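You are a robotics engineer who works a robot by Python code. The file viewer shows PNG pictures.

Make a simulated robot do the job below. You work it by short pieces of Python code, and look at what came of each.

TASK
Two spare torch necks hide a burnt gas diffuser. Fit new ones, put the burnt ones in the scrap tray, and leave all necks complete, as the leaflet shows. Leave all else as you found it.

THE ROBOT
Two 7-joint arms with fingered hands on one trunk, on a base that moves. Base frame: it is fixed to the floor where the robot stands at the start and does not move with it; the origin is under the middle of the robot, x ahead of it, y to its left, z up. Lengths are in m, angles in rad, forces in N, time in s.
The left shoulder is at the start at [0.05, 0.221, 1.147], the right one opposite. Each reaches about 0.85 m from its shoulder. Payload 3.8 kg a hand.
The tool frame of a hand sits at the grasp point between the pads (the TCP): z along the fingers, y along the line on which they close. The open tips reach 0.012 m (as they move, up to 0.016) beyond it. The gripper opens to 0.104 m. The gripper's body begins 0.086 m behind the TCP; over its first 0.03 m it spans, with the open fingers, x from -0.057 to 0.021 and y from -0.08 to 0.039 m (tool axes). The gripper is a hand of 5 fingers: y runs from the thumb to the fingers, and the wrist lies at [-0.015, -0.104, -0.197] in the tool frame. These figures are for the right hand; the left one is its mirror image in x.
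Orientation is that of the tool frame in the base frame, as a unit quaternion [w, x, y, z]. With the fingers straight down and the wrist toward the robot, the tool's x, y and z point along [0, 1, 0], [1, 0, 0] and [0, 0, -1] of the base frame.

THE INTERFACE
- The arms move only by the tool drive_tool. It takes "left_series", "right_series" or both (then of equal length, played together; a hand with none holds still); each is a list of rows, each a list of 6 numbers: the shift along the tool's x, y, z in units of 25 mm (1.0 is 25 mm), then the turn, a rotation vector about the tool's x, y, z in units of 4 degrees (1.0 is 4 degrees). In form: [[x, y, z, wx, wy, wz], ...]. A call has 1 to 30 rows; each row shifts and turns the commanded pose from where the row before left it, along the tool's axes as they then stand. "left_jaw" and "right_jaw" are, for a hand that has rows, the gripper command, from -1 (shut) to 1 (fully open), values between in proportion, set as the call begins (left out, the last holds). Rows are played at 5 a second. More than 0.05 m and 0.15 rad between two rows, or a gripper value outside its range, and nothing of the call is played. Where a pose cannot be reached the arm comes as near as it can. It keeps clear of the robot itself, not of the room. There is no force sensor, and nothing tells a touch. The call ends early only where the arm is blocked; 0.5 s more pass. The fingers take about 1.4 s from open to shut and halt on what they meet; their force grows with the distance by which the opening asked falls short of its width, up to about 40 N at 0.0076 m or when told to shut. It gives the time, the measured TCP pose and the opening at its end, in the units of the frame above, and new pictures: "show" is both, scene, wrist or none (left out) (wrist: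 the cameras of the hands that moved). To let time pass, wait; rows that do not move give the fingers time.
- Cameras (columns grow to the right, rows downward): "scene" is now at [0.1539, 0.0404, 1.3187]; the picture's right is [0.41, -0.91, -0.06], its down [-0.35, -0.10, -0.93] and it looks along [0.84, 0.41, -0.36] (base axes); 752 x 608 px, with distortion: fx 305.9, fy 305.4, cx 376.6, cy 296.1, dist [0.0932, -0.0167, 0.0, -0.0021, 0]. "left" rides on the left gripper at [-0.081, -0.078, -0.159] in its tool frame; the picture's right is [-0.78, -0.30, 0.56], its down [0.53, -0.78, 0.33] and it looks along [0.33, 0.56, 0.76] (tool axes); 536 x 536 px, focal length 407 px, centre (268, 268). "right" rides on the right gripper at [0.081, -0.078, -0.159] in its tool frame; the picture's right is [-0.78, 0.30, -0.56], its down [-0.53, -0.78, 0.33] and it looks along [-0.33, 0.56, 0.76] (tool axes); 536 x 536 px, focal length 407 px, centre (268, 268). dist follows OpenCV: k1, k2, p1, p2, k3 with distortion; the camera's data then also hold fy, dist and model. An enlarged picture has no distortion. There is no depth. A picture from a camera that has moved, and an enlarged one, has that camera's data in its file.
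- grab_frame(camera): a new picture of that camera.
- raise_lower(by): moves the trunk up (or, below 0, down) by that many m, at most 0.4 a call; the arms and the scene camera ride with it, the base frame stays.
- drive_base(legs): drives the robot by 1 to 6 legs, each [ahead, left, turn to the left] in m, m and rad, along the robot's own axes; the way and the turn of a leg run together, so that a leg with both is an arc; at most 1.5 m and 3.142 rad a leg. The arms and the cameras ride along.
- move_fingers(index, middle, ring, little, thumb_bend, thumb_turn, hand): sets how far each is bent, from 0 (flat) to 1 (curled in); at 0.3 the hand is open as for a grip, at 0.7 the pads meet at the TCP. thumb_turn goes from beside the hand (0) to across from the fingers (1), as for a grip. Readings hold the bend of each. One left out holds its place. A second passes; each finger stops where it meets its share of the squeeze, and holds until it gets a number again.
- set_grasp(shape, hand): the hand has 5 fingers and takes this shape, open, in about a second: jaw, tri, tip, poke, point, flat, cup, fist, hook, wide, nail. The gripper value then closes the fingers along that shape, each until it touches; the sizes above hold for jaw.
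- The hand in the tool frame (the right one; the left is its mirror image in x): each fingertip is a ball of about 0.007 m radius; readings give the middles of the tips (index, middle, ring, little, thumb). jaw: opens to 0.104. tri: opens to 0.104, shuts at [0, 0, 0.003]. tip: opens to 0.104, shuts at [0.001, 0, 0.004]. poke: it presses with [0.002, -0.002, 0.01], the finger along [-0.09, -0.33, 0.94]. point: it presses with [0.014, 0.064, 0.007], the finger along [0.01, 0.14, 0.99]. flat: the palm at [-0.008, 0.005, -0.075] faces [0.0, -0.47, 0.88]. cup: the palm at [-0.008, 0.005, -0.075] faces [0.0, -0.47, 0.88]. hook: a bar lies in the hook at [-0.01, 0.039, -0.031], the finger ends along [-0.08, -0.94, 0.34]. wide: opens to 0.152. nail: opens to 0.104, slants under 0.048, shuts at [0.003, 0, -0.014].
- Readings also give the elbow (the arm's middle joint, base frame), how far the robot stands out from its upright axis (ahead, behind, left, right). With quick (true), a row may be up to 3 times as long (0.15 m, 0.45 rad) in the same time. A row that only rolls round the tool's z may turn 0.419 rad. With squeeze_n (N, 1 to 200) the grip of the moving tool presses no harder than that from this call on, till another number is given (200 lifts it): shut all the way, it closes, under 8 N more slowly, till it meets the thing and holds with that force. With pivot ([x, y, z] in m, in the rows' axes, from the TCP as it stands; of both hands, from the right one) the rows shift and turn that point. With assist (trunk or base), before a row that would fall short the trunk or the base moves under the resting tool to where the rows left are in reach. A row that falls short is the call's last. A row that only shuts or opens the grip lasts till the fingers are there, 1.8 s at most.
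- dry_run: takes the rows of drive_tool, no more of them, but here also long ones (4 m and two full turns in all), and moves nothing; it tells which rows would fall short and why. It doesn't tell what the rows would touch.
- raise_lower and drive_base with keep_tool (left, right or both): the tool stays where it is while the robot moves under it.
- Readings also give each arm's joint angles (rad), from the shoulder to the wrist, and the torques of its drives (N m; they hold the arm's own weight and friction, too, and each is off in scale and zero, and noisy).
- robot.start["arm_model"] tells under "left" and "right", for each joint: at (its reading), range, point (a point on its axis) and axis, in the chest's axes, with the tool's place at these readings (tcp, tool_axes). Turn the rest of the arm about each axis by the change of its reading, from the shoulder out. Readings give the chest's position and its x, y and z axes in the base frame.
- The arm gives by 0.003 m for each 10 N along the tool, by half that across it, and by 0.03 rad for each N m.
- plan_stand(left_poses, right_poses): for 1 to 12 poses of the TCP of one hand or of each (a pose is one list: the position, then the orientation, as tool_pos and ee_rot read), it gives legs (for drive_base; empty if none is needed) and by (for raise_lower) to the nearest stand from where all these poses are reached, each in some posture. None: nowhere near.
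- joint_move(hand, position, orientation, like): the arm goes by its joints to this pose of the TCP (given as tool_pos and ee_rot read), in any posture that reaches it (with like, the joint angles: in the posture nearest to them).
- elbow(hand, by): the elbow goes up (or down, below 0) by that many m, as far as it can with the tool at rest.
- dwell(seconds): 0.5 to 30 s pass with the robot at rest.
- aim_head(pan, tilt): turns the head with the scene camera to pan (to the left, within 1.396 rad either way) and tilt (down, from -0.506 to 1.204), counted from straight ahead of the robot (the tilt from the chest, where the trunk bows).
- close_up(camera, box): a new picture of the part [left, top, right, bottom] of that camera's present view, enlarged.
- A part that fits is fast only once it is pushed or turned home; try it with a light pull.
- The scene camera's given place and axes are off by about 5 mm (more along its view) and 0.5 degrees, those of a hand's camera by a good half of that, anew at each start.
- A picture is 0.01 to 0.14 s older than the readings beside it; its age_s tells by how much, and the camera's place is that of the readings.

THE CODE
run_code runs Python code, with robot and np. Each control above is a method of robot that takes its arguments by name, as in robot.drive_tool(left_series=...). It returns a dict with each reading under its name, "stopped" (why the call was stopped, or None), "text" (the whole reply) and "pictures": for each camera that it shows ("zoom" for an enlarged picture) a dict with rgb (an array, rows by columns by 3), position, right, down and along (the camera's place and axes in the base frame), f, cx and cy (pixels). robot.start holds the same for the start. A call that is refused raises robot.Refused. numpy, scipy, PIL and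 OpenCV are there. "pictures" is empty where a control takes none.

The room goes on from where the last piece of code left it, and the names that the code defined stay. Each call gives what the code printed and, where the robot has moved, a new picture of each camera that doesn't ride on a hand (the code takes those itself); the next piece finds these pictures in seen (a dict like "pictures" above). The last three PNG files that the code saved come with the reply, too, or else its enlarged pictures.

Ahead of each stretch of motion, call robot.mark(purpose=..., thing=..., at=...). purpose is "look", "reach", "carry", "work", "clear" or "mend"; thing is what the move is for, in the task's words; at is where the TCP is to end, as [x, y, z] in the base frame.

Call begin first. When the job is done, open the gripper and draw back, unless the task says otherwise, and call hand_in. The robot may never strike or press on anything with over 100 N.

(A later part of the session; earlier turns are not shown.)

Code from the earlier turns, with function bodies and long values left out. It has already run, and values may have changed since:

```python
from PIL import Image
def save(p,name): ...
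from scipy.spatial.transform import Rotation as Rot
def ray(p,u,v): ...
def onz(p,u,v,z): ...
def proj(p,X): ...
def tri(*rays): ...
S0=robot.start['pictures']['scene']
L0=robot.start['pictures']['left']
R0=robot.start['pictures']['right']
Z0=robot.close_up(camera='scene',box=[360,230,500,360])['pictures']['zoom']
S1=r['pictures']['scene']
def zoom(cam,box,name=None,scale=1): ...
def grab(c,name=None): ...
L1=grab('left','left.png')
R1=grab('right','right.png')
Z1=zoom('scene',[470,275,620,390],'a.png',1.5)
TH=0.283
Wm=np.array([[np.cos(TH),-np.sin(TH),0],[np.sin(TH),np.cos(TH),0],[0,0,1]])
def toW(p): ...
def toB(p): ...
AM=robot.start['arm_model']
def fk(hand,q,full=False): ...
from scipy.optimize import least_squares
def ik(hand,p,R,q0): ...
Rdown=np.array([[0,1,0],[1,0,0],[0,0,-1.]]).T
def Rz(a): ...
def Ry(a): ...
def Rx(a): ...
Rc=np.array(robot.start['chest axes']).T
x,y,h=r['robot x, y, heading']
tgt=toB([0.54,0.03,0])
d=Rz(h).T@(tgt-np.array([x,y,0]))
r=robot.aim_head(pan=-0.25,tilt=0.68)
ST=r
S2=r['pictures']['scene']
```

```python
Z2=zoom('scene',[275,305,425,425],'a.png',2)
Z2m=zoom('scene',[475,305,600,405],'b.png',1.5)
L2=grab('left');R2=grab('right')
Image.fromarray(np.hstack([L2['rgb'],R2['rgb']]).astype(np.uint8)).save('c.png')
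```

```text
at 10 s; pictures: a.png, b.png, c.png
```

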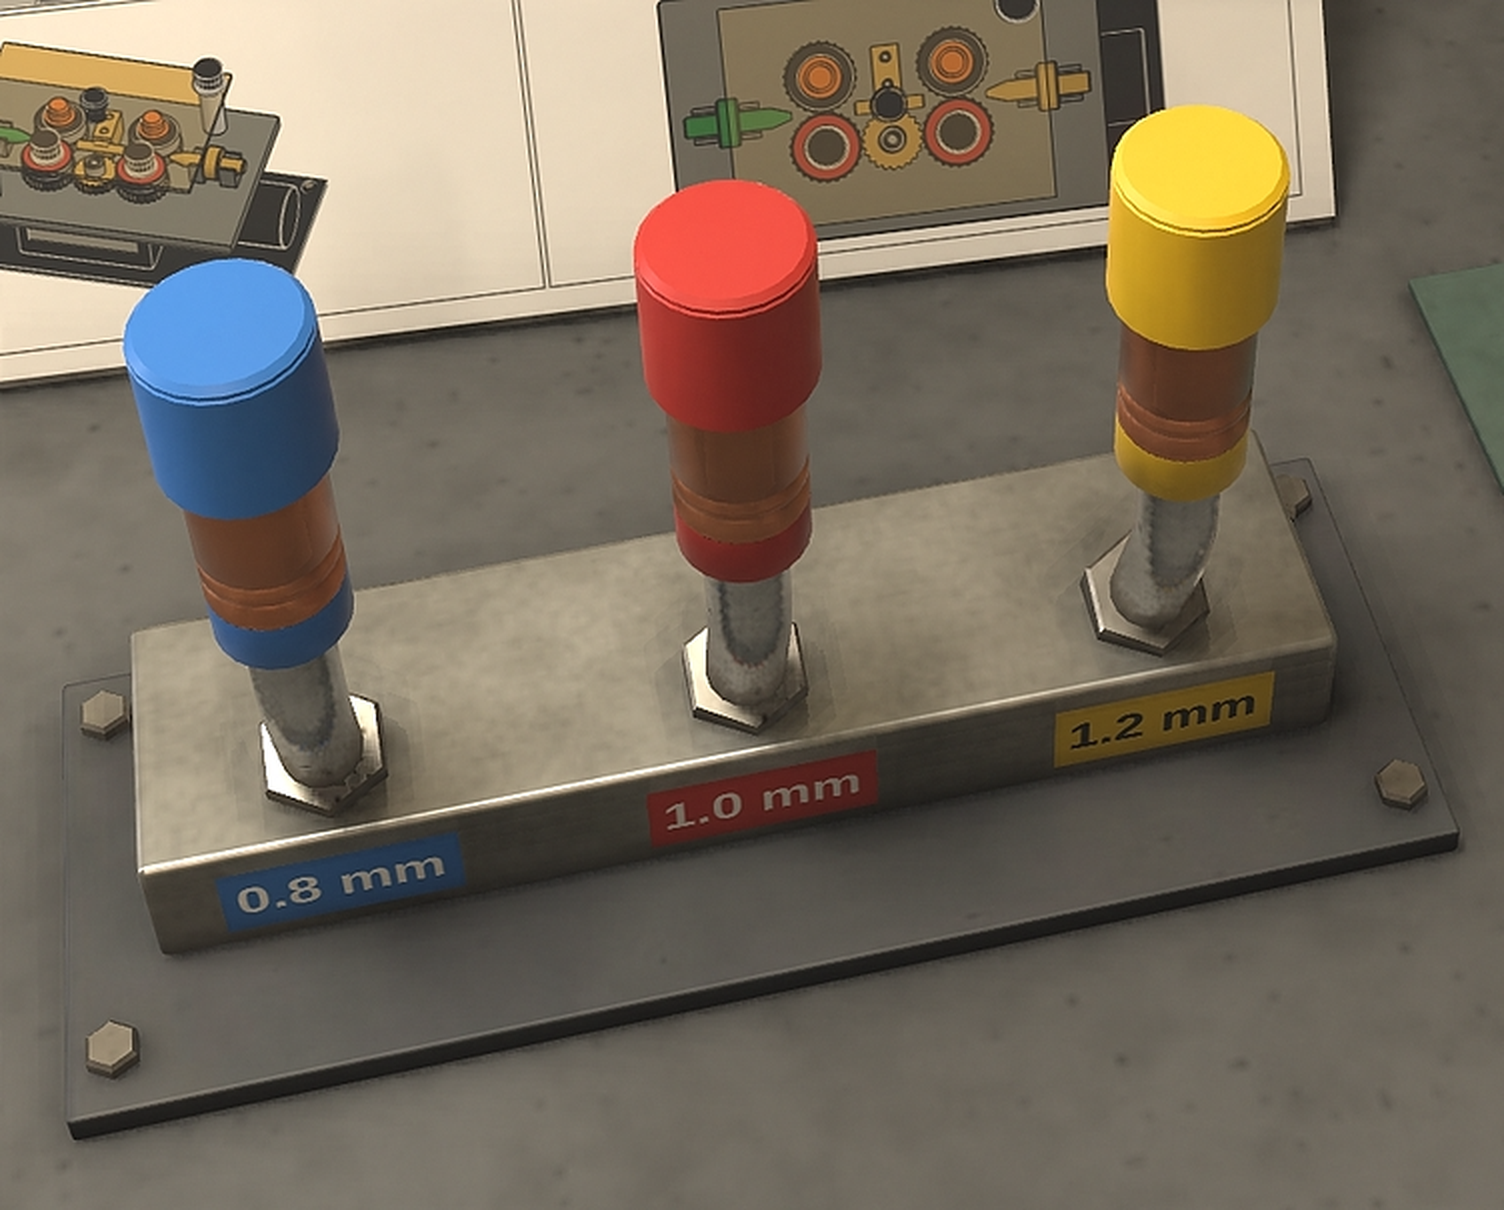

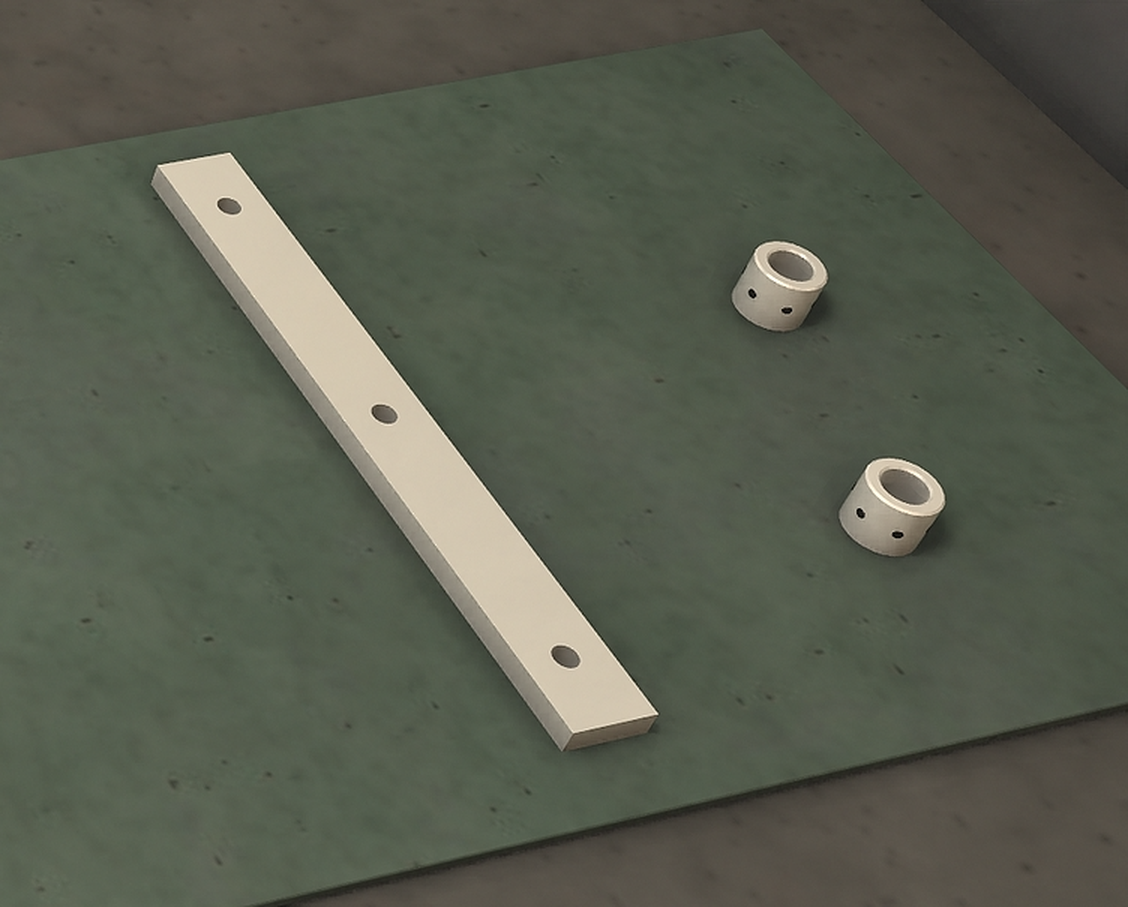

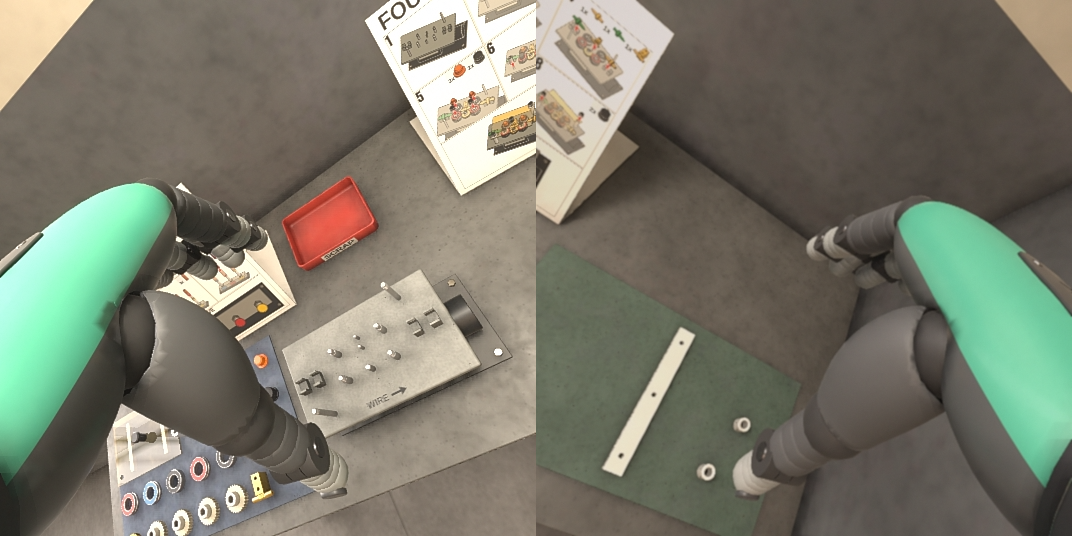

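```python
Z2f=zoom('scene',[555,120,675,220],'a.png',1.5)
Z2r=zoom('right',[40,310,240,510],'b.png',2)
Z2l=zoom('left',[270,160,520,410],'c.png',2)
def qR(q): return Rot.from_quat([q[1],q[2],q[3],q[0]]).as_matrix()
def pose(r,h): return np.array(r[h+'_tool_pos']),qR(r[h+'_ee_rot'])
p,R=pose(ST,'right')
for t in ST['right_fingertips']: print(proj(Z2f,p+R@t)*1.5, proj(R2,p+R@t))
print(Z2f['f']*1.5*0.007/np.dot(p-Z2f['position'],Z2f['along']))
for n,a,b in [('blue',(220,326),(295,129)),('red',(727,245),(590,155)),('yel',(1200,165),(911,183)),('boltFL',(112,1045),(99,598)),('boltFR',(1401,780),(999,743)),('nutB',(322,748),(258,488)),('nutY',(1146,590),(824,566))]:
    X,e=tri(ray(Z2,a[0]/2,a[1]/2),ray(Z1,b[0]/1.5,b[1]/1.5));print(n,toW(X),e)
```

```text
[151.9482 401.074 ] [283.4865 247.2887]
[226.9967 394.2317] [306.7035 262.4476]
[318.0148 368.619 ] [333.125  277.1765]
[440.6943 258.4295] [373.8884 283.4309]
[735.0952 651.3767] [215.8628 478.5256]
43.09509112285945
blue [1.024  0.0563 1.0041] [0.0045, 0.0045]
red [ 1.0247 -0.0358  1.0025] [0.0036, 0.0036]
yel [ 1.0263 -0.1278  1.001 ] [0.0029, 0.0029]
boltFL [0.9984 0.108  0.8209] [0.005, 0.005]
boltFR [ 0.9991 -0.1766  0.8181] [0.0032, 0.0032]
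nutB [1.0373 0.0573 0.8553] [0.0046, 0.0046]
nutY [ 1.0378 -0.126   0.8541] [0.0035, 0.0035]
at 10 s; pictures: a.png, b.png, c.png
```

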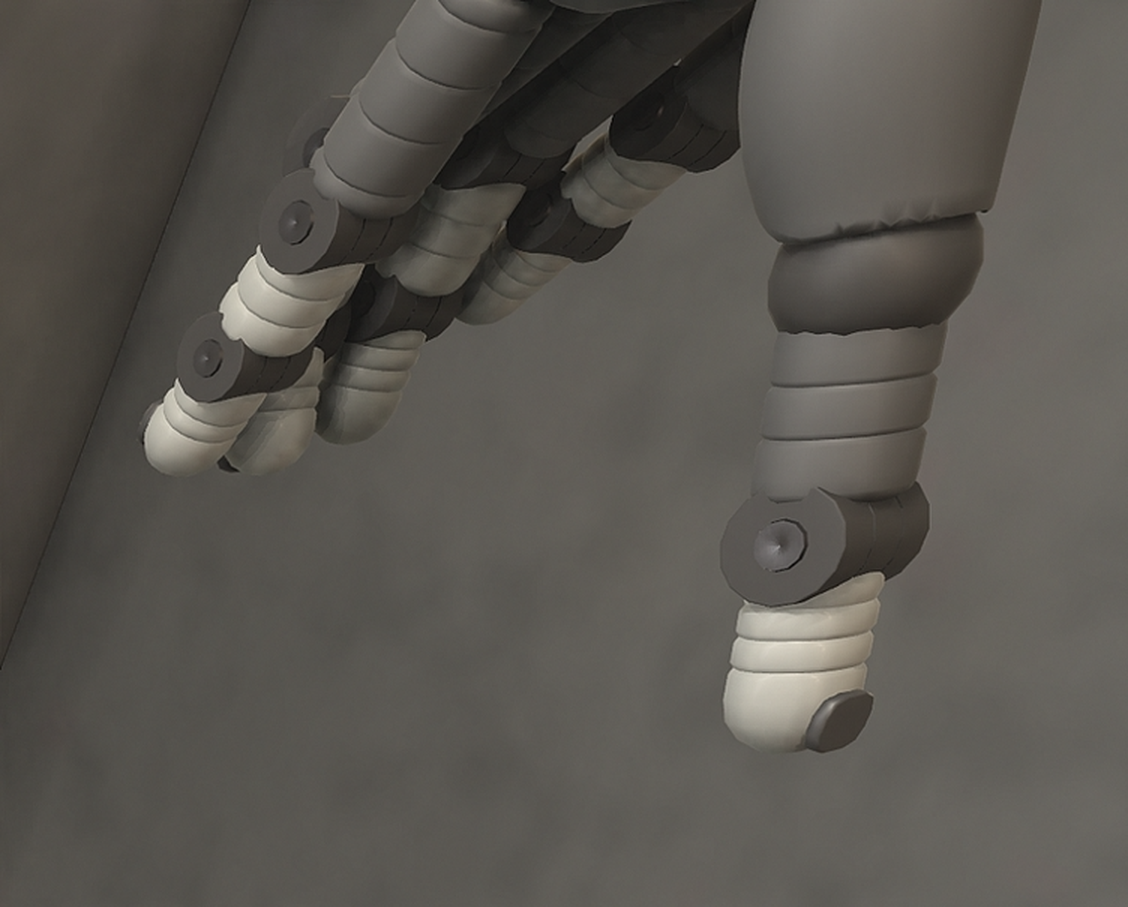

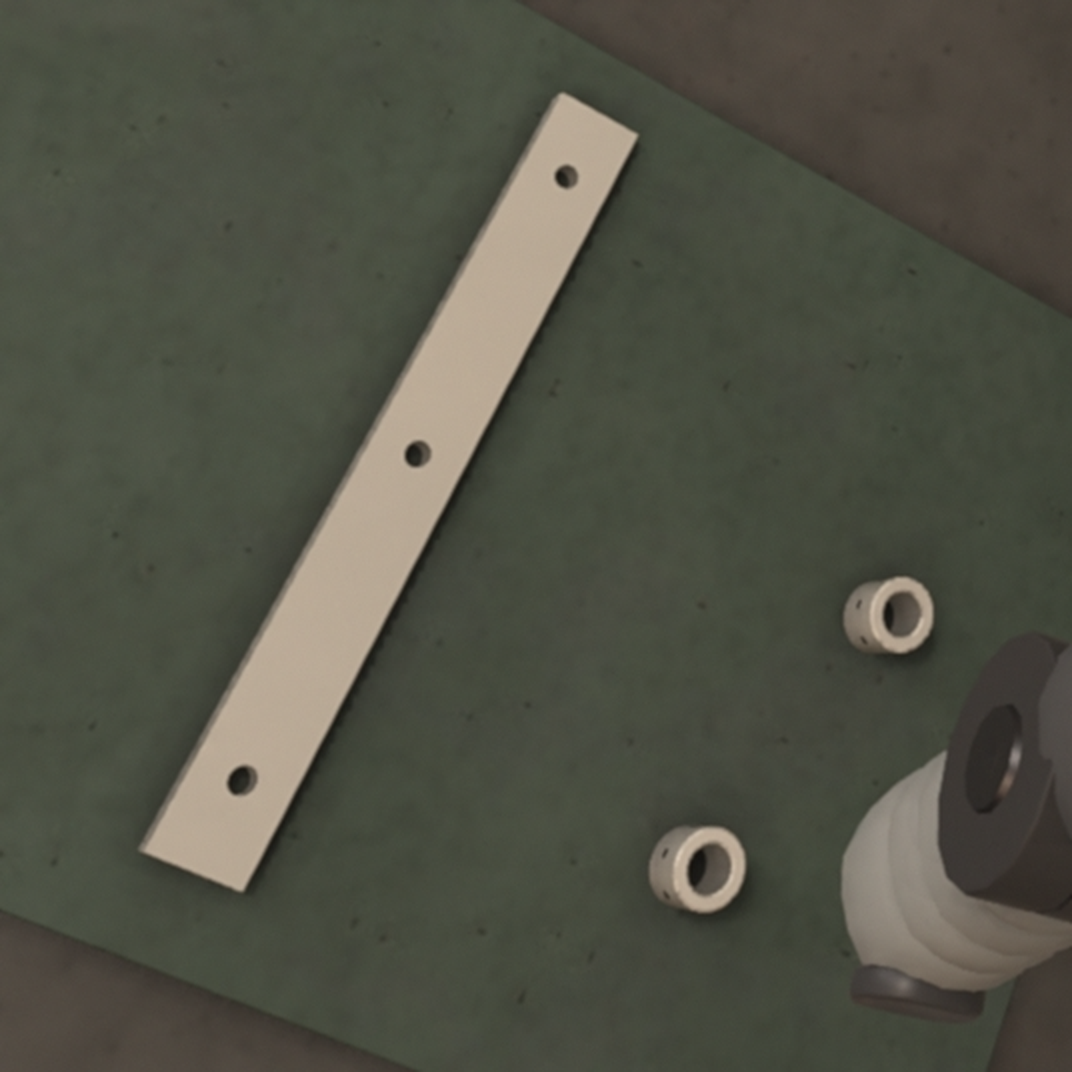

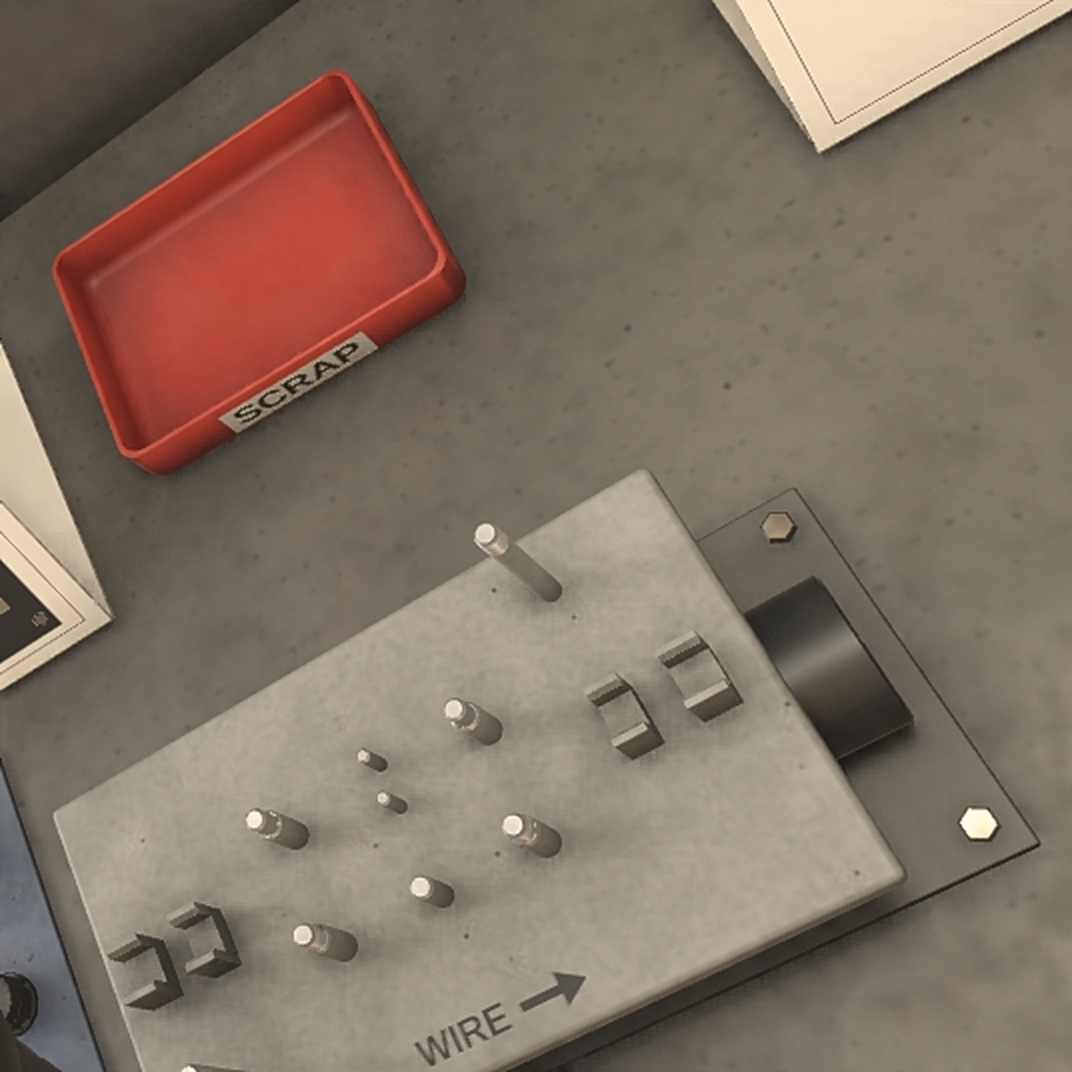

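```python
Z2w=zoom('scene',[40,295,260,475],'a.png',2)
Z2rf=zoom('right',[180,215,380,515],'b.png',2)
Z2lf=zoom('left',[170,205,370,505],'c.png',2)
p,R=pose(ST,'right')
for t in ST['right_fingertips']: print(proj(Z2rf,p+R@t)*2)
p,R=pose(ST,'left')
for t in ST['left_fingertips']: print(proj(Z2lf,p+R@t)*2)
print(Z2rf['rgb'].shape,Z2w['rgb'].shape)
```

```text
[548.5357 115.3954]
[631.4934 169.5606]
[725.9013 222.189 ]
[871.5553 244.537 ]
[306.9059 941.6394]
[462.6982 150.2078]
[384.7451 208.4673]
[284.0088 248.8744]
[141.6183 284.6234]
[710.4223 971.7921]
(536, 536, 3) (605, 752, 3)
at 10 s; pictures: a.png, b.png, c.png
```

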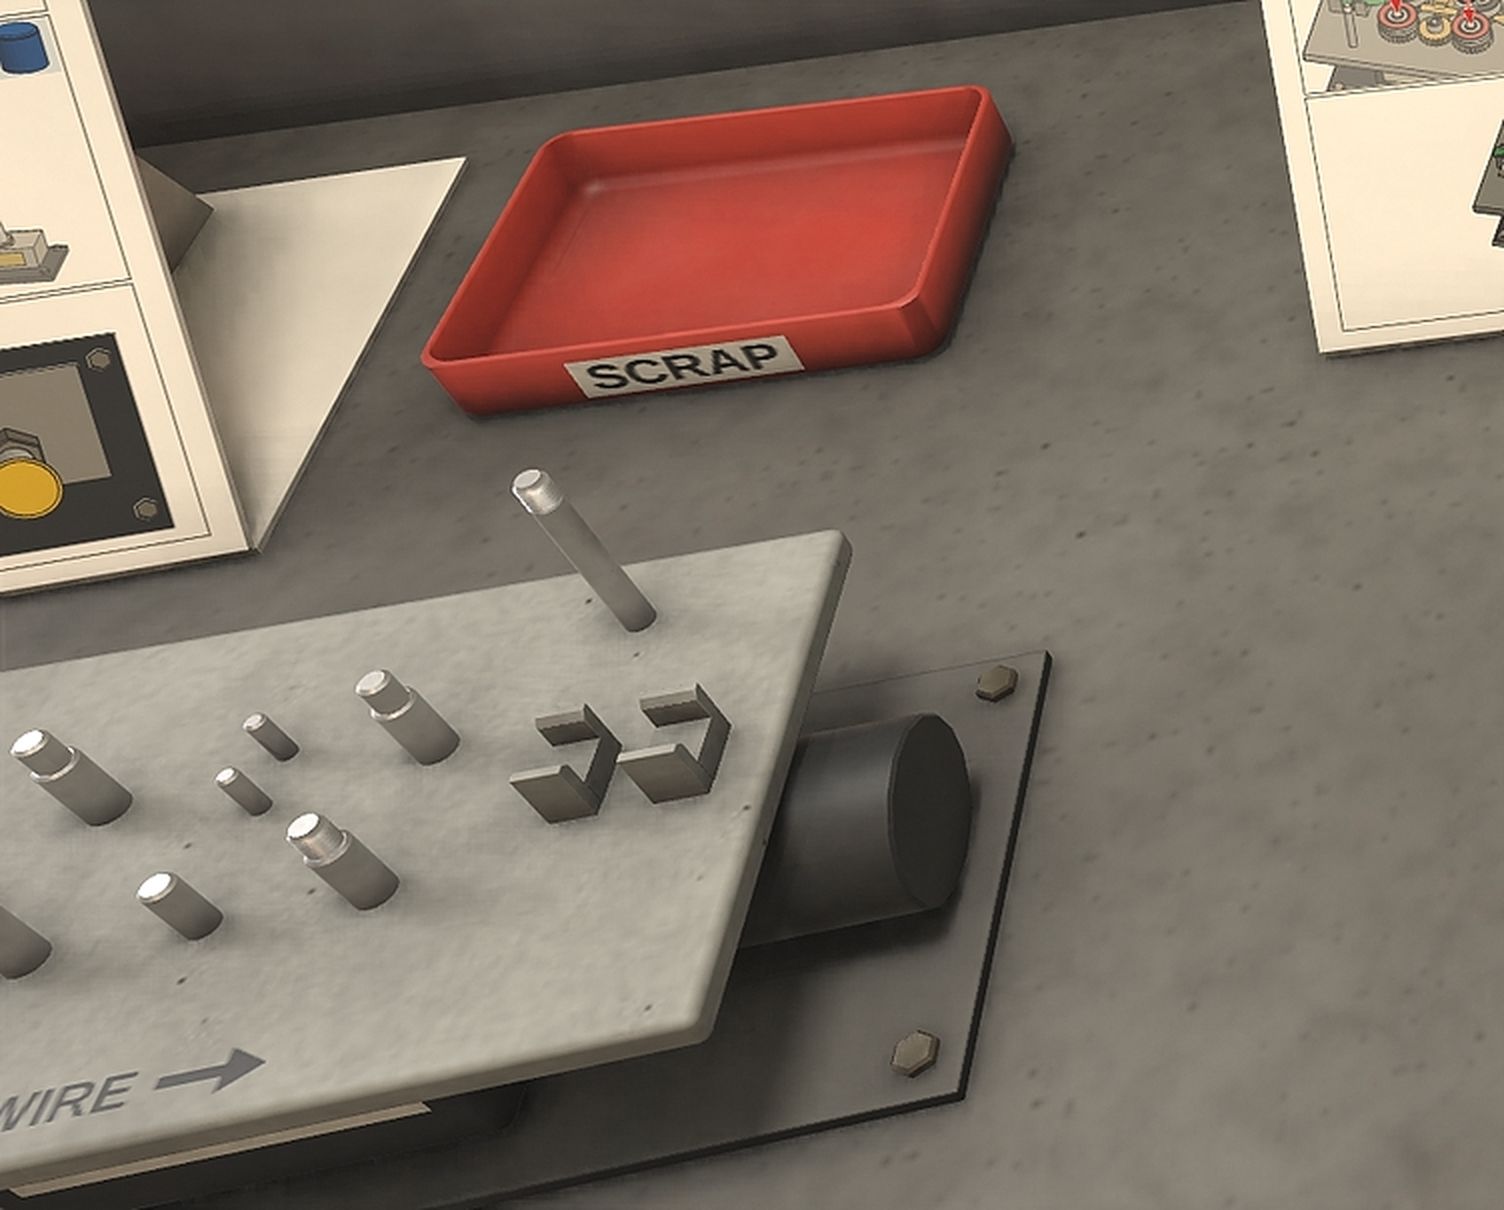

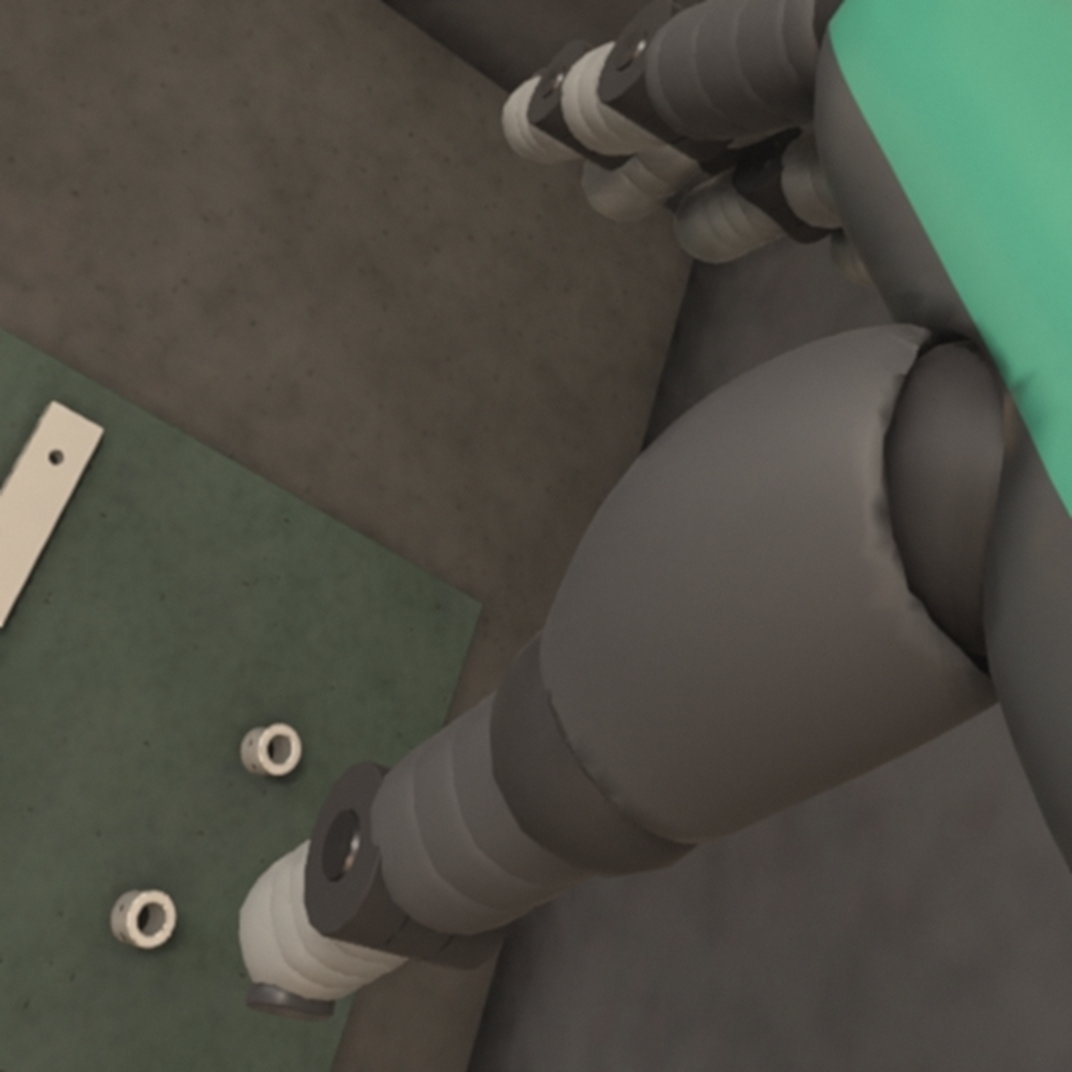

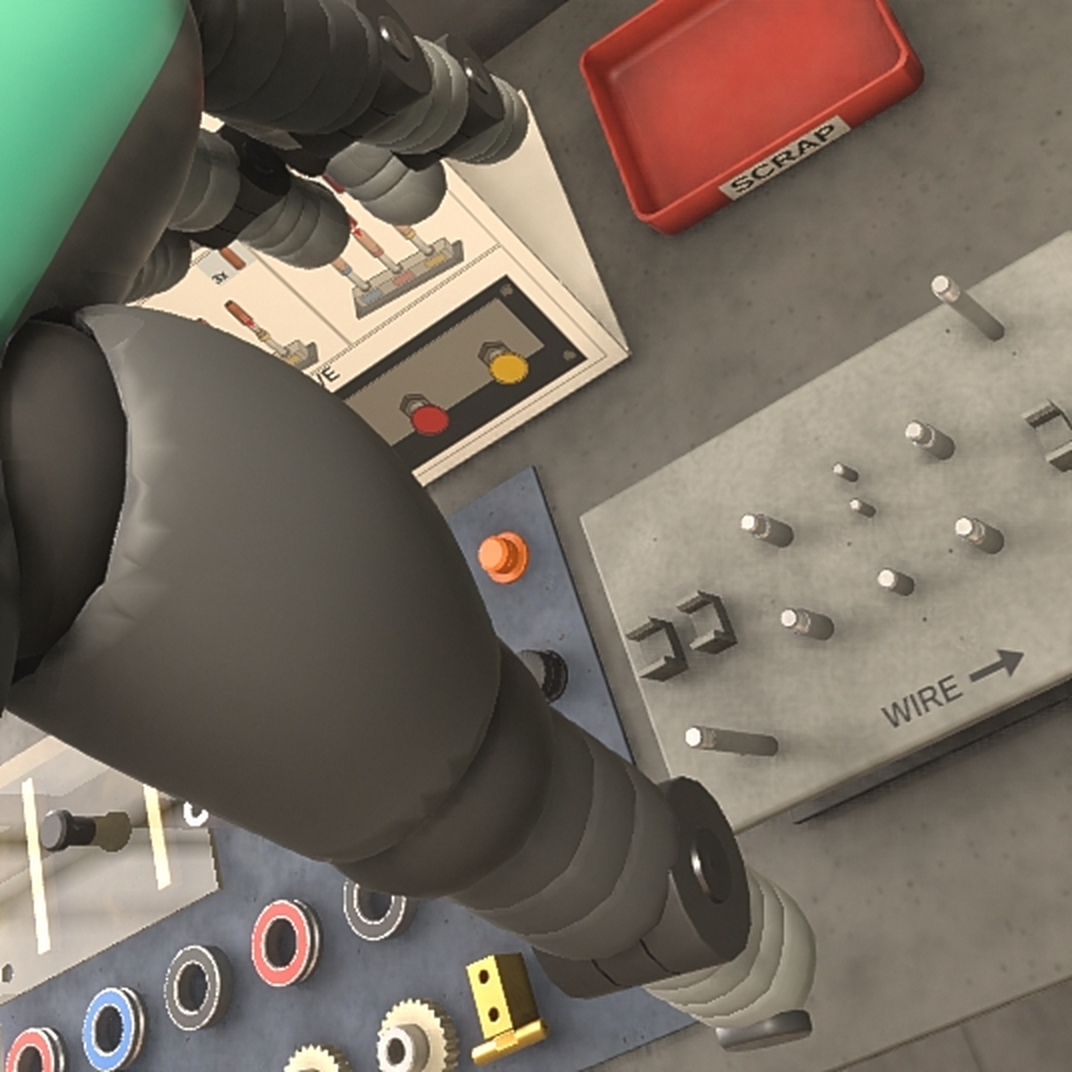

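```python
CAL={'scene':np.zeros(6),'left':np.zeros(6),'right':np.zeros(6)}
def corr(p,cam,c=None):
    c=CAL[cam] if c is None else c
    M=np.array([p['right'],p['down'],p['along']],float).T
    U,_,Vt=np.linalg.svd(M);M=U@Vt
    M2=M@Rot.from_rotvec(c[:3]).as_matrix()
    q=dict(p);q['position']=np.array(p['position'])+M@c[3:];q['right'],q['down'],q['along']=M2.T
    return q
OBS=[] # (pic,cam,name,u,v,sigma_px,group)
def ob(pic,cam,sc,d,sig=1.0,grp=None):
    for n,(u,v) in d.items(): OBS.append((pic,cam,n,(u+0.5)/sc-0.5,(v+0.5)/sc-0.5,sig,grp))
ob(Z2w,'scene',2,dict(post=(528,478),wbBR=(996,680),wbFR=(914,1051),pa=(372,680),pb=(303,823),pc=(155,884),pd=(27,741),sTL=(564,364),sTR=(785,336),sBR=(805,369),lf=(1320,351),wpBR=(1047,651),wpFR=(958,1092)))
ob(Z2l,'left',2,dict(post=(486,534),wbBR=(778,526),wbFR=(978,823),pa=(455,709),pb=(513,825),pc=(421,887),pd=(256,819),sTL=(219,418),sTR=(362,332),sBR=(378,347),lf=(819,151),wpBR=(795,488),wpFR=(1038,843)))
ob(Z2m,'scene',1.5,dict(h3=(229,206),h2=(384,413),h1=(565,656),df=(790,265),dn=(904,486),s1=(158,165),s2=(231,153),s3=(658,714),s4=(570,733),mBR=(762,29)),1.5)
ob(Z2r,'right',2,dict(h3=(566,176),h2=(417,453),h1=(242,780),df=(903,613),dn=(710,868),s1=(562,93),s2=(638,135),s3=(244,891),s4=(143,849)))
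ob(Z2rf,'right',2,dict(mBR=(482,604)))
ob(Z2,'scene',2,dict(cB=(220,326),cR=(727,245),cY=(1200,165),bFL=(112,1045),bFR=(1401,780),bBL=(103,711),pFL=(69,1125),pFR=(1458,833)),1.5)
ob(Z1,'scene',1.5,dict(cB=(295,129),cR=(590,155),cY=(911,183),bFL=(99,598),bFR=(999,743),bBL=(122,495),pFL=(66,621),pFR=(1040,782)),1.5,'g1')
ob(Z0,'scene',1,dict(cB=(258,271),cR=(402,271),cY=(551,271),bFL=(187,541),bFR=(621,552),bBL=(197,482),pFL=(171,556),pFR=(640,568)),1.5,'g0')
ob(L0,'left',1,dict(cB=(208,41),pFL=(262,147),pFR=(375,15)),1.5,'g0')
KNOWN={}
p,R=pose(ST,'right')
nomtips=np.array([[0.006,0.058,0.003],[-0.011,0.059,0.0038],[-0.0284,0.0598,0],[-0.043,0.057,-0.0185],[0,-0.0594,0.002]])
for i in (0,2,4): KNOWN['rt%d'%i]=(p+R@nomtips[i],0.0012)
p,R=pose(ST,'left')
for i in (0,2,4): KNOWN['lt%d'%i]=(p+R@(nomtips[i]*[-1,1,1]),0.0012)
ob(Z2f,'scene',1.5,dict(rt0=(186,434),rt2=(358,402),rt4=(792,692)),3)
ob(Z2rf,'right',2,dict(rt0=(548,120),rt2=(718,222),rt4=(305,935)),3)
ob(Z2lf,'left',2,dict(lt0=(480,120),lt2=(305,222),lt4=(752,960)),3)
def BA(verbose=True):
    names=sorted({o[2] for o in OBS});grps=sorted({o[6] for o in OBS if o[6]})
    X0=[]
    for n in names:
        X0.append(KNOWN[n][0] if n in KNOWN else tri(*[ray(corr(o[0],o[1]),o[3],o[4]) for o in OBS if o[2]==n])[0])
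    cams=['scene','left','right']
    x0=np.r_[np.concatenate([CAL[c] for c in cams]),np.zeros(6*len(grps)),np.ravel(X0)]
    sg={'scene':np.array([.007,.007,.007,.004,.004,.007]),'left':np.array([.004]*3+[.002,.002,.004]),'right':np.array([.004]*3+[.002,.002,.004])}
    def f(x):
        C={c:x[6*i:6*i+6] for i,c in enumerate(cams)};G={g:x[18+6*i:24+6*i] for i,g in enumerate(grps)}
        P=dict(zip(names,x[18+6*len(grps):].reshape(-1,3)));res=[];cache={}
        for pic,cam,n,u,v,s,g in OBS:
            k=id(pic)
            if k not in cache:
                q=corr(pic,cam,C[cam])
                if g:
                    Rg=Rot.from_rotvec(G[g][:3]).as_matrix();q['position']=q['position']+G[g][3:]
                    for a in('right','down','along'): q[a]=Rg@q[a]
                cache[k]=q
            res+=list((proj(cache[k],P[n])-[u,v])/s)
        for c in cams: res+=list(C[c]/sg[c])
        for g in grps: res+=list(G[g]/(np.array([.001,.001,.003,.003,.003,.001]) if g[0]=='g' else np.array([.001]*3+[.0003]*3)))
        for n in names:
            if n in KNOWN: res+=list((P[n]-KNOWN[n][0])/KNOWN[n][1])
        return np.array(res)
    s=least_squares(f,x0,loss='soft_l1',f_scale=2,x_scale=0.005)
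    cov=np.linalg.inv(s.jac.T@s.jac);sd=np.sqrt(np.diag(cov))
    for i,c in enumerate(cams):
        CAL[c]=s.x[6*i:6*i+6];print(c,CAL[c],sd[6*i:6*i+6])
    P=dict(zip(names,s.x[18+6*len(grps):].reshape(-1,3)));SD=dict(zip(names,sd[18+6*len(grps):].reshape(-1,3)))
    if verbose:
        for i,g in enumerate(grps): print(g,s.x[18+6*i:24+6*i])
    rr=s.fun[:2*len(OBS)].reshape(-1,2);print('rms',np.sqrt((rr**2).mean()),[(o[1],o[2],np.round(r_,1)) for o,r_ in zip(OBS,rr) if np.abs(r_).max()>2.5])
    return P,SD
P,SD=BA()
for n in P: print(n,toW(P[n]),SD[n])
```

```text
scene [ 0.0058  0.0011 -0.0071 -0.0004 -0.0041  0.0107] [0.0026 0.0025 0.0017 0.002  0.0016 0.0013]
left [-0.0048  0.0019  0.001  -0.0033  0.0031  0.0035] [0.003  0.003  0.0023 0.0011 0.0012 0.002 ]
right [ 0.0019  0.0005  0.0024  0.0003 -0.0002 -0.002 ] [0.0027 0.0035 0.0027 0.001  0.001  0.0017]
g0 [ 0.0001  0.0001 -0.0015 -0.0001  0.0003 -0.0003]
g1 [-0.0001  0.0001 -0.0001 -0.0003 -0.0008 -0.0001]
rms 0.21592523612344672 []
bBL [1.0883 0.1067 0.8305] [0.0026 0.0021 0.0035]
bFL [1.0038 0.1058 0.8309] [0.0021 0.002  0.0033]
bFR [ 1.0041 -0.1741  0.8314] [0.0024 0.0013 0.0031]
cB [1.0243 0.0557 1.0149] [0.0024 0.0017 0.0025]
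cR [ 1.024  -0.0341  1.0148] [0.0025 0.0014 0.0025]
cY [ 1.0254 -0.1239  1.0142] [0.0026 0.0012 0.0024]
df [ 1.055  -0.5836  0.8372] [0.003  0.0027 0.0038]
dn [ 0.9797 -0.5596  0.8374] [0.0025 0.0026 0.0036]
h1 [ 0.9582 -0.4468  0.8282] [0.0022 0.002  0.0035]
h2 [ 1.0385 -0.4464  0.8285] [0.0025 0.0019 0.0035]
h3 [ 1.1189 -0.4464  0.8282] [0.003  0.0019 0.0037]
lf [1.2041 0.2027 0.8253] [0.0035 0.0019 0.0043]
lt0 [0.9832 0.3558 1.2971] [0.001  0.001  0.0011]
lt2 [0.9848 0.3897 1.2999] [0.001  0.001  0.0011]
lt4 [0.8648 0.3599 1.2978] [0.001  0.001  0.0012]
mBR [ 1.1587 -0.6618  0.8199] [0.0046 0.0037 0.0049]
pFL [0.9902 0.1153 0.8272] [0.002  0.002  0.0032]
pFR [ 0.9908 -0.1834  0.8275] [0.0023 0.0013 0.0031]
pa [1.0451 0.3977 0.9278] [0.0022 0.0022 0.0037]
pb [1.0044 0.3978 0.9281] [0.002  0.0022 0.0037]
pc [1.0041 0.4356 0.9154] [0.002  0.0024 0.0039]
pd [1.0445 0.4733 0.9285] [0.0022 0.0028 0.0041]
post [1.0771 0.358  0.959 ] [0.0023 0.002  0.0034]
rt0 [ 1.06   -0.4057  1.2554] [0.001  0.0008 0.0009]
rt2 [ 1.0614 -0.4401  1.2583] [0.001  0.0009 0.0009]
rt4 [ 0.9425 -0.4131  1.2567] [0.0009 0.0008 0.0009]
s1 [ 1.1386 -0.4344  0.8285] [0.003  0.0018 0.0037]
s2 [ 1.139  -0.4589  0.8278] [0.0031 0.0019 0.0038]
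s3 [ 0.9383 -0.4594  0.8276] [0.0021 0.0021 0.0035]
s4 [ 0.9384 -0.4345  0.8277] [0.0021 0.0019 0.0035]
sBR [1.236  0.3796 0.8256] [0.0036 0.0029 0.0048]
sTL [1.2379 0.4491 0.844 ] [0.0036 0.0035 0.005 ]
sTR [1.2358 0.3795 0.843 ] [0.0035 0.0029 0.0046]
wbBR [1.0832 0.288  0.8299] [0.0027 0.002  0.0042]
wbFR [0.9672 0.2878 0.8297] [0.0022 0.0019 0.0042]
wpBR [1.0939 0.2763 0.8257] [0.0027 0.002  0.0043]
wpFR [0.9557 0.2764 0.8246] [0.0021 0.0019 0.0042]
at 10 s; pictures: none, as the robot has not moved
```

```python
from PIL import ImageDraw
def circ(c,r,ax=(0,0,1),n=72):
    ax=np.array(ax,float);ax/=np.linalg.norm(ax);e1=np.cross(ax,[0,1,0]);e1/=np.linalg.norm(e1);e2=np.cross(ax,e1)
    t=np.linspace(0,2*np.pi,n,endpoint=False)
    return np.array(c)+r*(np.outer(np.cos(t),e1)+np.outer(np.sin(t),e2))
def projN(p,X):
    X=np.atleast_2d(X)-p['position'];z=X@p['along']
    if 'dist' in p: return np.array([proj(p,x+p['position']) for x in X])
    return np.c_[p['cx']+p['f']*(X@p['right'])/z,p['cy']+p['f']*(X@p['down'])/z]
def overlay(pic,cam,curves,name=None,sc=2,crop=None,col=(0,255,0),gain=1.0):
    q=corr(pic,cam);a=np.clip(np.asarray(pic['rgb']).astype(float)*gain,0,255).astype(np.uint8)
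    im=Image.fromarray(a);im=im.resize((int(im.width*sc),int(im.height*sc)),Image.BICUBIC);d=ImageDraw.Draw(im)
    for C in curves:
        for u,v in (projN(q,C)+0.5)*sc-0.5: d.ellipse([u-1,v-1,u+1,v+1],fill=col)
    if crop: im=im.crop(crop)
    if name: im.save(name)
    return im
NK={'B':toB([1.0245,0.0558,0]),'R':toB([1.0245,-0.0341,0]),'Y':toB([1.025,-0.124,0])}
ez=np.array([0,0,1.])
cv=[]
for k in NK:
    for z,r_ in [(1.0146,0.016),(1.011,0.0175),(0.977,0.0175),(0.932,0.0145),(0.917,0.0145)]: cv.append(circ(NK[k]+z*ez,r_,n=48))
overlay(Z2,'scene',cv,'a.png',2,crop=(80,60,1340,720));overlay(Z1,'scene',cv,'b.png',2,crop=(250,100,1400,650))
```

```text
at 10 s; pictures: a.png, b.png
```

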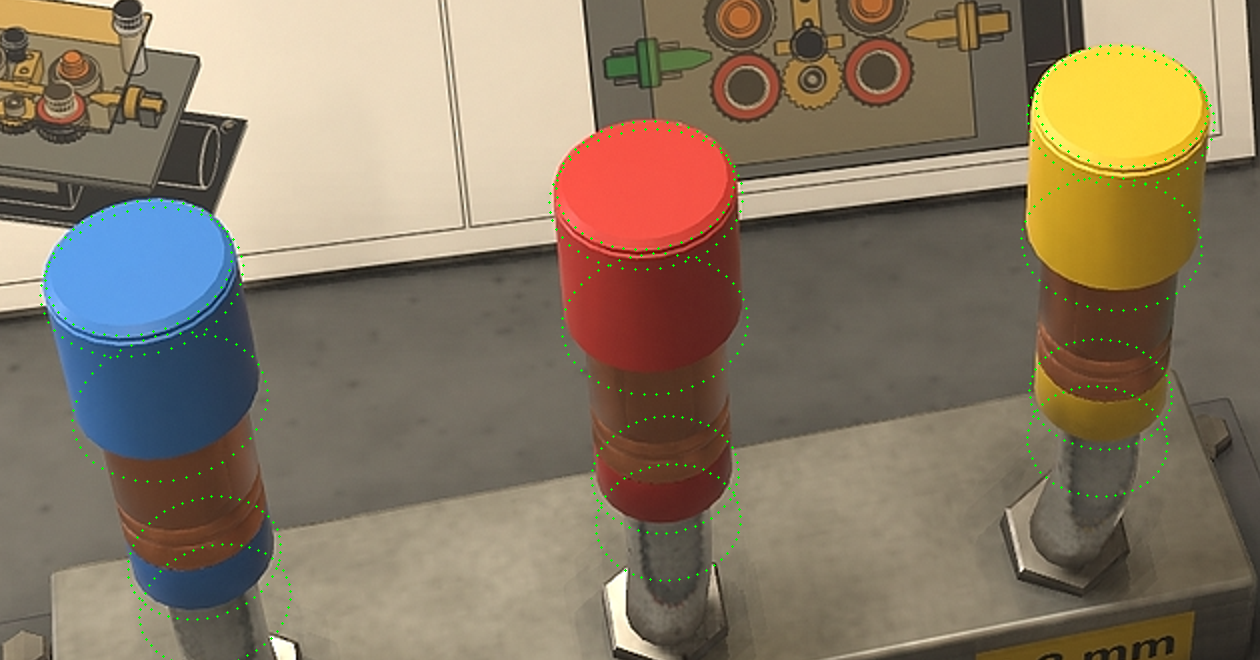

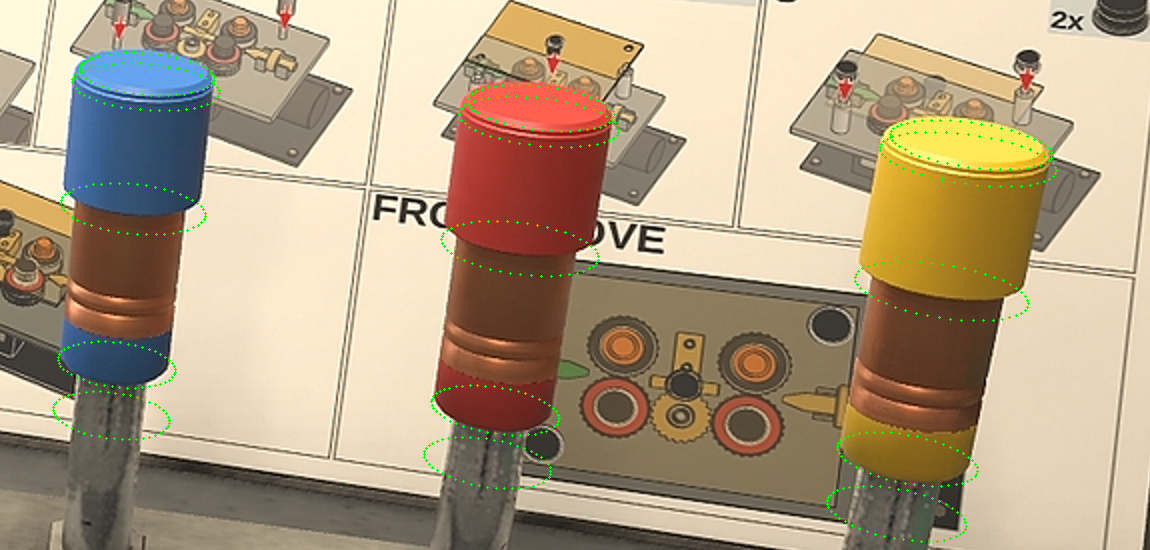

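```python
from scipy.spatial.transform import Slerp
CMD={h:list(pose(ST,h)) for h in('left','right')}
def RW(yaw,tilt=0.0):  # tool orientation in base frame: yaw in bench frame, tilt = fingers forward
    return Wm@Rz(yaw)@Ry(-tilt)@Rdown
def plan(h,wps,vmax=0.042,wmax=0.13,start=None,blend=0.03):
    """wps: list of (pos_base,R or None,[speed per row]); gives poses per row on a rounded, eased path"""
    p0,R0=start or CMD[h];Ps=[np.array(p0)];Rs=[R0];V=[]
    for w in wps:
        Ps.append(np.array(w[0],float));Rs.append(Rs[-1] if w[1] is None else w[1]);V.append(w[2] if len(w)>2 else vmax)
    T=[0.]
    for i in range(len(V)):
        T.append(T[-1]+max(np.linalg.norm(Ps[i+1]-Ps[i])/V[i],Rot.from_matrix(Rs[i].T@Rs[i+1]).magnitude()/wmax,1e-3))
    T=np.array(T);Ps=np.array(Ps)
    rv=np.array([Rot.from_matrix(R@Rs[0].T).as_rotvec() for R in Rs])
    w=1.6;n=int(np.ceil(T[-1]+w-0.3));k=(T[-1]+w)/n;out=[]
    ker=np.hanning(23)[1:-1];ker/=ker.sum();off=np.linspace(-w,0,21)
    for j in range(1,n+1):
        tt=np.clip(j*k+off,0,T[-1])
        p=np.array([ker@np.interp(tt,T,Ps[:,a]) for a in range(3)]);r_=np.array([ker@np.interp(tt,T,rv[:,a]) for a in range(3)])
        out.append((p,Rot.from_rotvec(r_).as_matrix()@Rs[0]))
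    return out
def rows(h,poses):
    p,R=CMD[h];out=[]
    for p2,R2 in poses:
        out.append([float(x) for x in np.r_[R.T@(p2-p)/0.025,Rot.from_matrix(R.T@R2).as_rotvec()/np.radians(4)]]);p,R=p2,R2
    return out
def jaw(wd): return float(np.clip(wd/0.052-1,-1,1))
def status(r,hs=('right',)):
    for h in hs:
        p,R=pose(r,h)
        print(h,'t',r['time'],'W',toW(p),'err mm',np.round(toW(p-CMD[h][0])*1000,1),'rot',np.round(toW(Rot.from_matrix(R@CMD[h][1].T).as_rotvec()),3),'w',r[h+'_width'],'stopped',r['stopped'])
def go(right=None,left=None,rw=None,lw=None,sq=None,dry=False,hold=0,pre=0,**kw):
    global ST
    P_={}
    for h,w in(('right',right),('left',left)):
        if w is not None: P_[h]=[tuple(CMD[h])]*pre+(plan(h,w) if len(w) else [tuple(CMD[h])])
    n=max(len(v) for v in P_.values())+hold
    for h in P_: P_[h]=P_[h]+[P_[h][-1]]*(n-len(P_[h]))
    if dry:
        r=robot.dry_run(**{h+'_series':rows(h,P_[h][:30]) for h in P_});print(n,'rows:',r['text']);return r
    for i in range(0,n,30):
        a={h+'_series':rows(h,P_[h][i:i+30]) for h in P_}
        if i==0:
            if rw is not None: a['right_jaw']=jaw(rw)
            if lw is not None: a['left_jaw']=jaw(lw)
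            if sq is not None: a['squeeze_n']=sq
        r=robot.drive_tool(**a,**kw);ST=r
        for h in P_: CMD[h]=list(P_[h][min(i+30,n)-1])
        if r['stopped']: print(r['text']);break
    status(r,list(P_));return r
def mark(purpose,thing,at): robot.mark(purpose=purpose,thing=thing,at=[round(float(x),4) for x in at])
YAW=0.8;RN=RW(YAW)
GO=np.array([-0.002,0,0])   # held axis in the right tool frame
def tcp_for(axis_xy,z,R,off=GO):
    p=np.array([axis_xy[0],axis_xy[1],0.])-R@np.array([off[0],off[1],0]);p[2]=z;return p
RLs=RW(-1.0,0.44);camL=toB([0.815,0.33,1.18]);PLs=camL+RLs@np.array([0.081,0.078,0.159]);print(toW(PLs))
r=go(right=[(tcp_for(NK['Y'],1.075,RN),RN)],left=[(PLs,RLs)],dry=True)
```

```text
[0.9579 0.2574 1.0694]
10 rows: every row is in reach
left fingertips at the last pose, as now bent (base frame): [[0.884, 0.474, 1.091], [0.896, 0.486, 1.091], [0.907, 0.499, 1.095], [0.909, 0.518, 1.111], [0.808, 0.549, 1.042]]
right fingertips at the last pose, as now bent (base frame): [[1.039, 0.222, 1.072], [1.054, 0.215, 1.071], [1.069, 0.207, 1.075], [1.081, 0.198, 1.094], [0.989, 0.116, 1.073]]
at 10 s; pictures: scene
```

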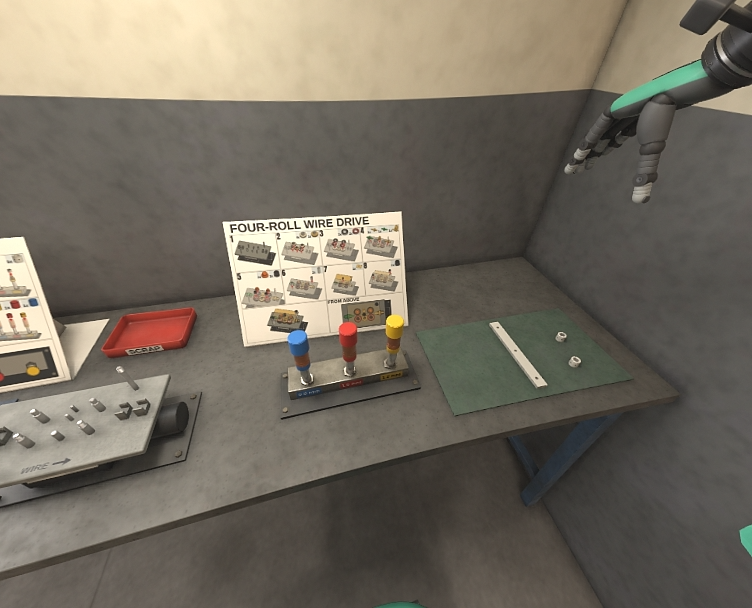

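```python
pY=tcp_for(NK['Y'],1.05,RN)
mark('reach','yellow cap',pY)
r=robot.set_grasp(shape='tri',hand='right');print(r['right_fingertips'],r['right_bend'])
r=go(right=[(tcp_for(NK['Y'],1.09,RN),RN),(pY,RN,0.03)],left=[(PLs,RLs)],rw=0.056,lw=0.045)
print(r['text'])
L3=grab('left','left.png');R3=grab('right','right.png')
```

```text
[[0.0087, 0.0579, 0.0039], [-0.0087, 0.0593, 0.0036], [-0.0248, -0.0079, -0.0502], [-0.0371, -0.0076, -0.0551], [-0.0004, -0.0594, 0.0014]] [0.31, 0.3, 0.92, 0.92, 0.3, 0.97]
right t 13.3 W [ 1.0237 -0.1219  1.0506] err mm [0.1 0.7 0.6] rot [ 0.001  0.002 -0.003] w 0.0556 stopped None
left t 13.3 W [0.9564 0.2565 1.0679] err mm [-1.5 -0.9 -1.5] rot [ 0.002 -0.001 -0.002] w 0.0457 stopped None
time: 13.3
left_tool_pos: [0.8467, 0.5133, 1.0679]
left_ee_rot: [0.198, 0.889, 0.403, 0.091]
left_width: 0.0457
left_shape: jaw
left_bend: [0.53, 0.53, 0.52, 0.52, 0.51, 1.0]
left_fingertips: [[-0.0058, 0.0288, 0.0043], [0.0115, 0.0297, 0.0033], [0.0268, 0.0311, 0.0003], [0.0421, 0.0323, -0.0122], [0.0012, -0.0314, 0.0025]]
left_joint angles: [0.044, 0.757, 0.157, 2.037, 1.58, -1.203, -0.747]
left_joint torques: [8.37, 7.8, 6.21, 2.86, 0.69, 0.7, 0.09]
left_elbow: [0.4208, 0.5991, 1.0786]
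right_tool_pos: [1.017, 0.1688, 1.0506]
right_ee_rot: [-0.001, 0.243, 0.97, 0.0]
right_width: 0.0556
right_shape: tri
right_bend: [0.49, 0.49, 0.95, 0.96, 0.49, 1.0]
right_fingertips: [[0.009, 0.0349, 0.0037], [-0.0078, 0.0352, 0.0039], [-0.025, -0.0064, -0.056], [-0.0366, -0.0079, -0.0619], [-0.0006, -0.0364, 0.0031]]
right_joint angles: [0.7, 0.757, -0.541, 1.862, 1.114, -1.354, -0.12]
right_joint torques: [12.13, 3.7, 6.59, 3.41, 0.05, 0.79, 0.03]
right_elbow: [0.7836, -0.1637, 1.1262]
left joints allow a turn about the tool's z of: [2.793, -2.094]
right joints allow a turn about the tool's z of: [2.967, -2.793]
trunk travel left (down, up): [-0.356, 0.1]
robot x, y, heading: [0.4953, 0.1796, 0.293]
stands out: [0.557, 0.383, 0.498, 0.491]
chest position: [0.4741, 0.1731, 1.2859]
chest axes: [[0.9571, 0.2884, -0.0273], [-0.2885, 0.9575, -0.0001], [0.0261, 0.008, 0.9996]]
head pan, tilt: [-0.25, 0.679]
at 13 s; pictures: scene, left.png, right.png
```

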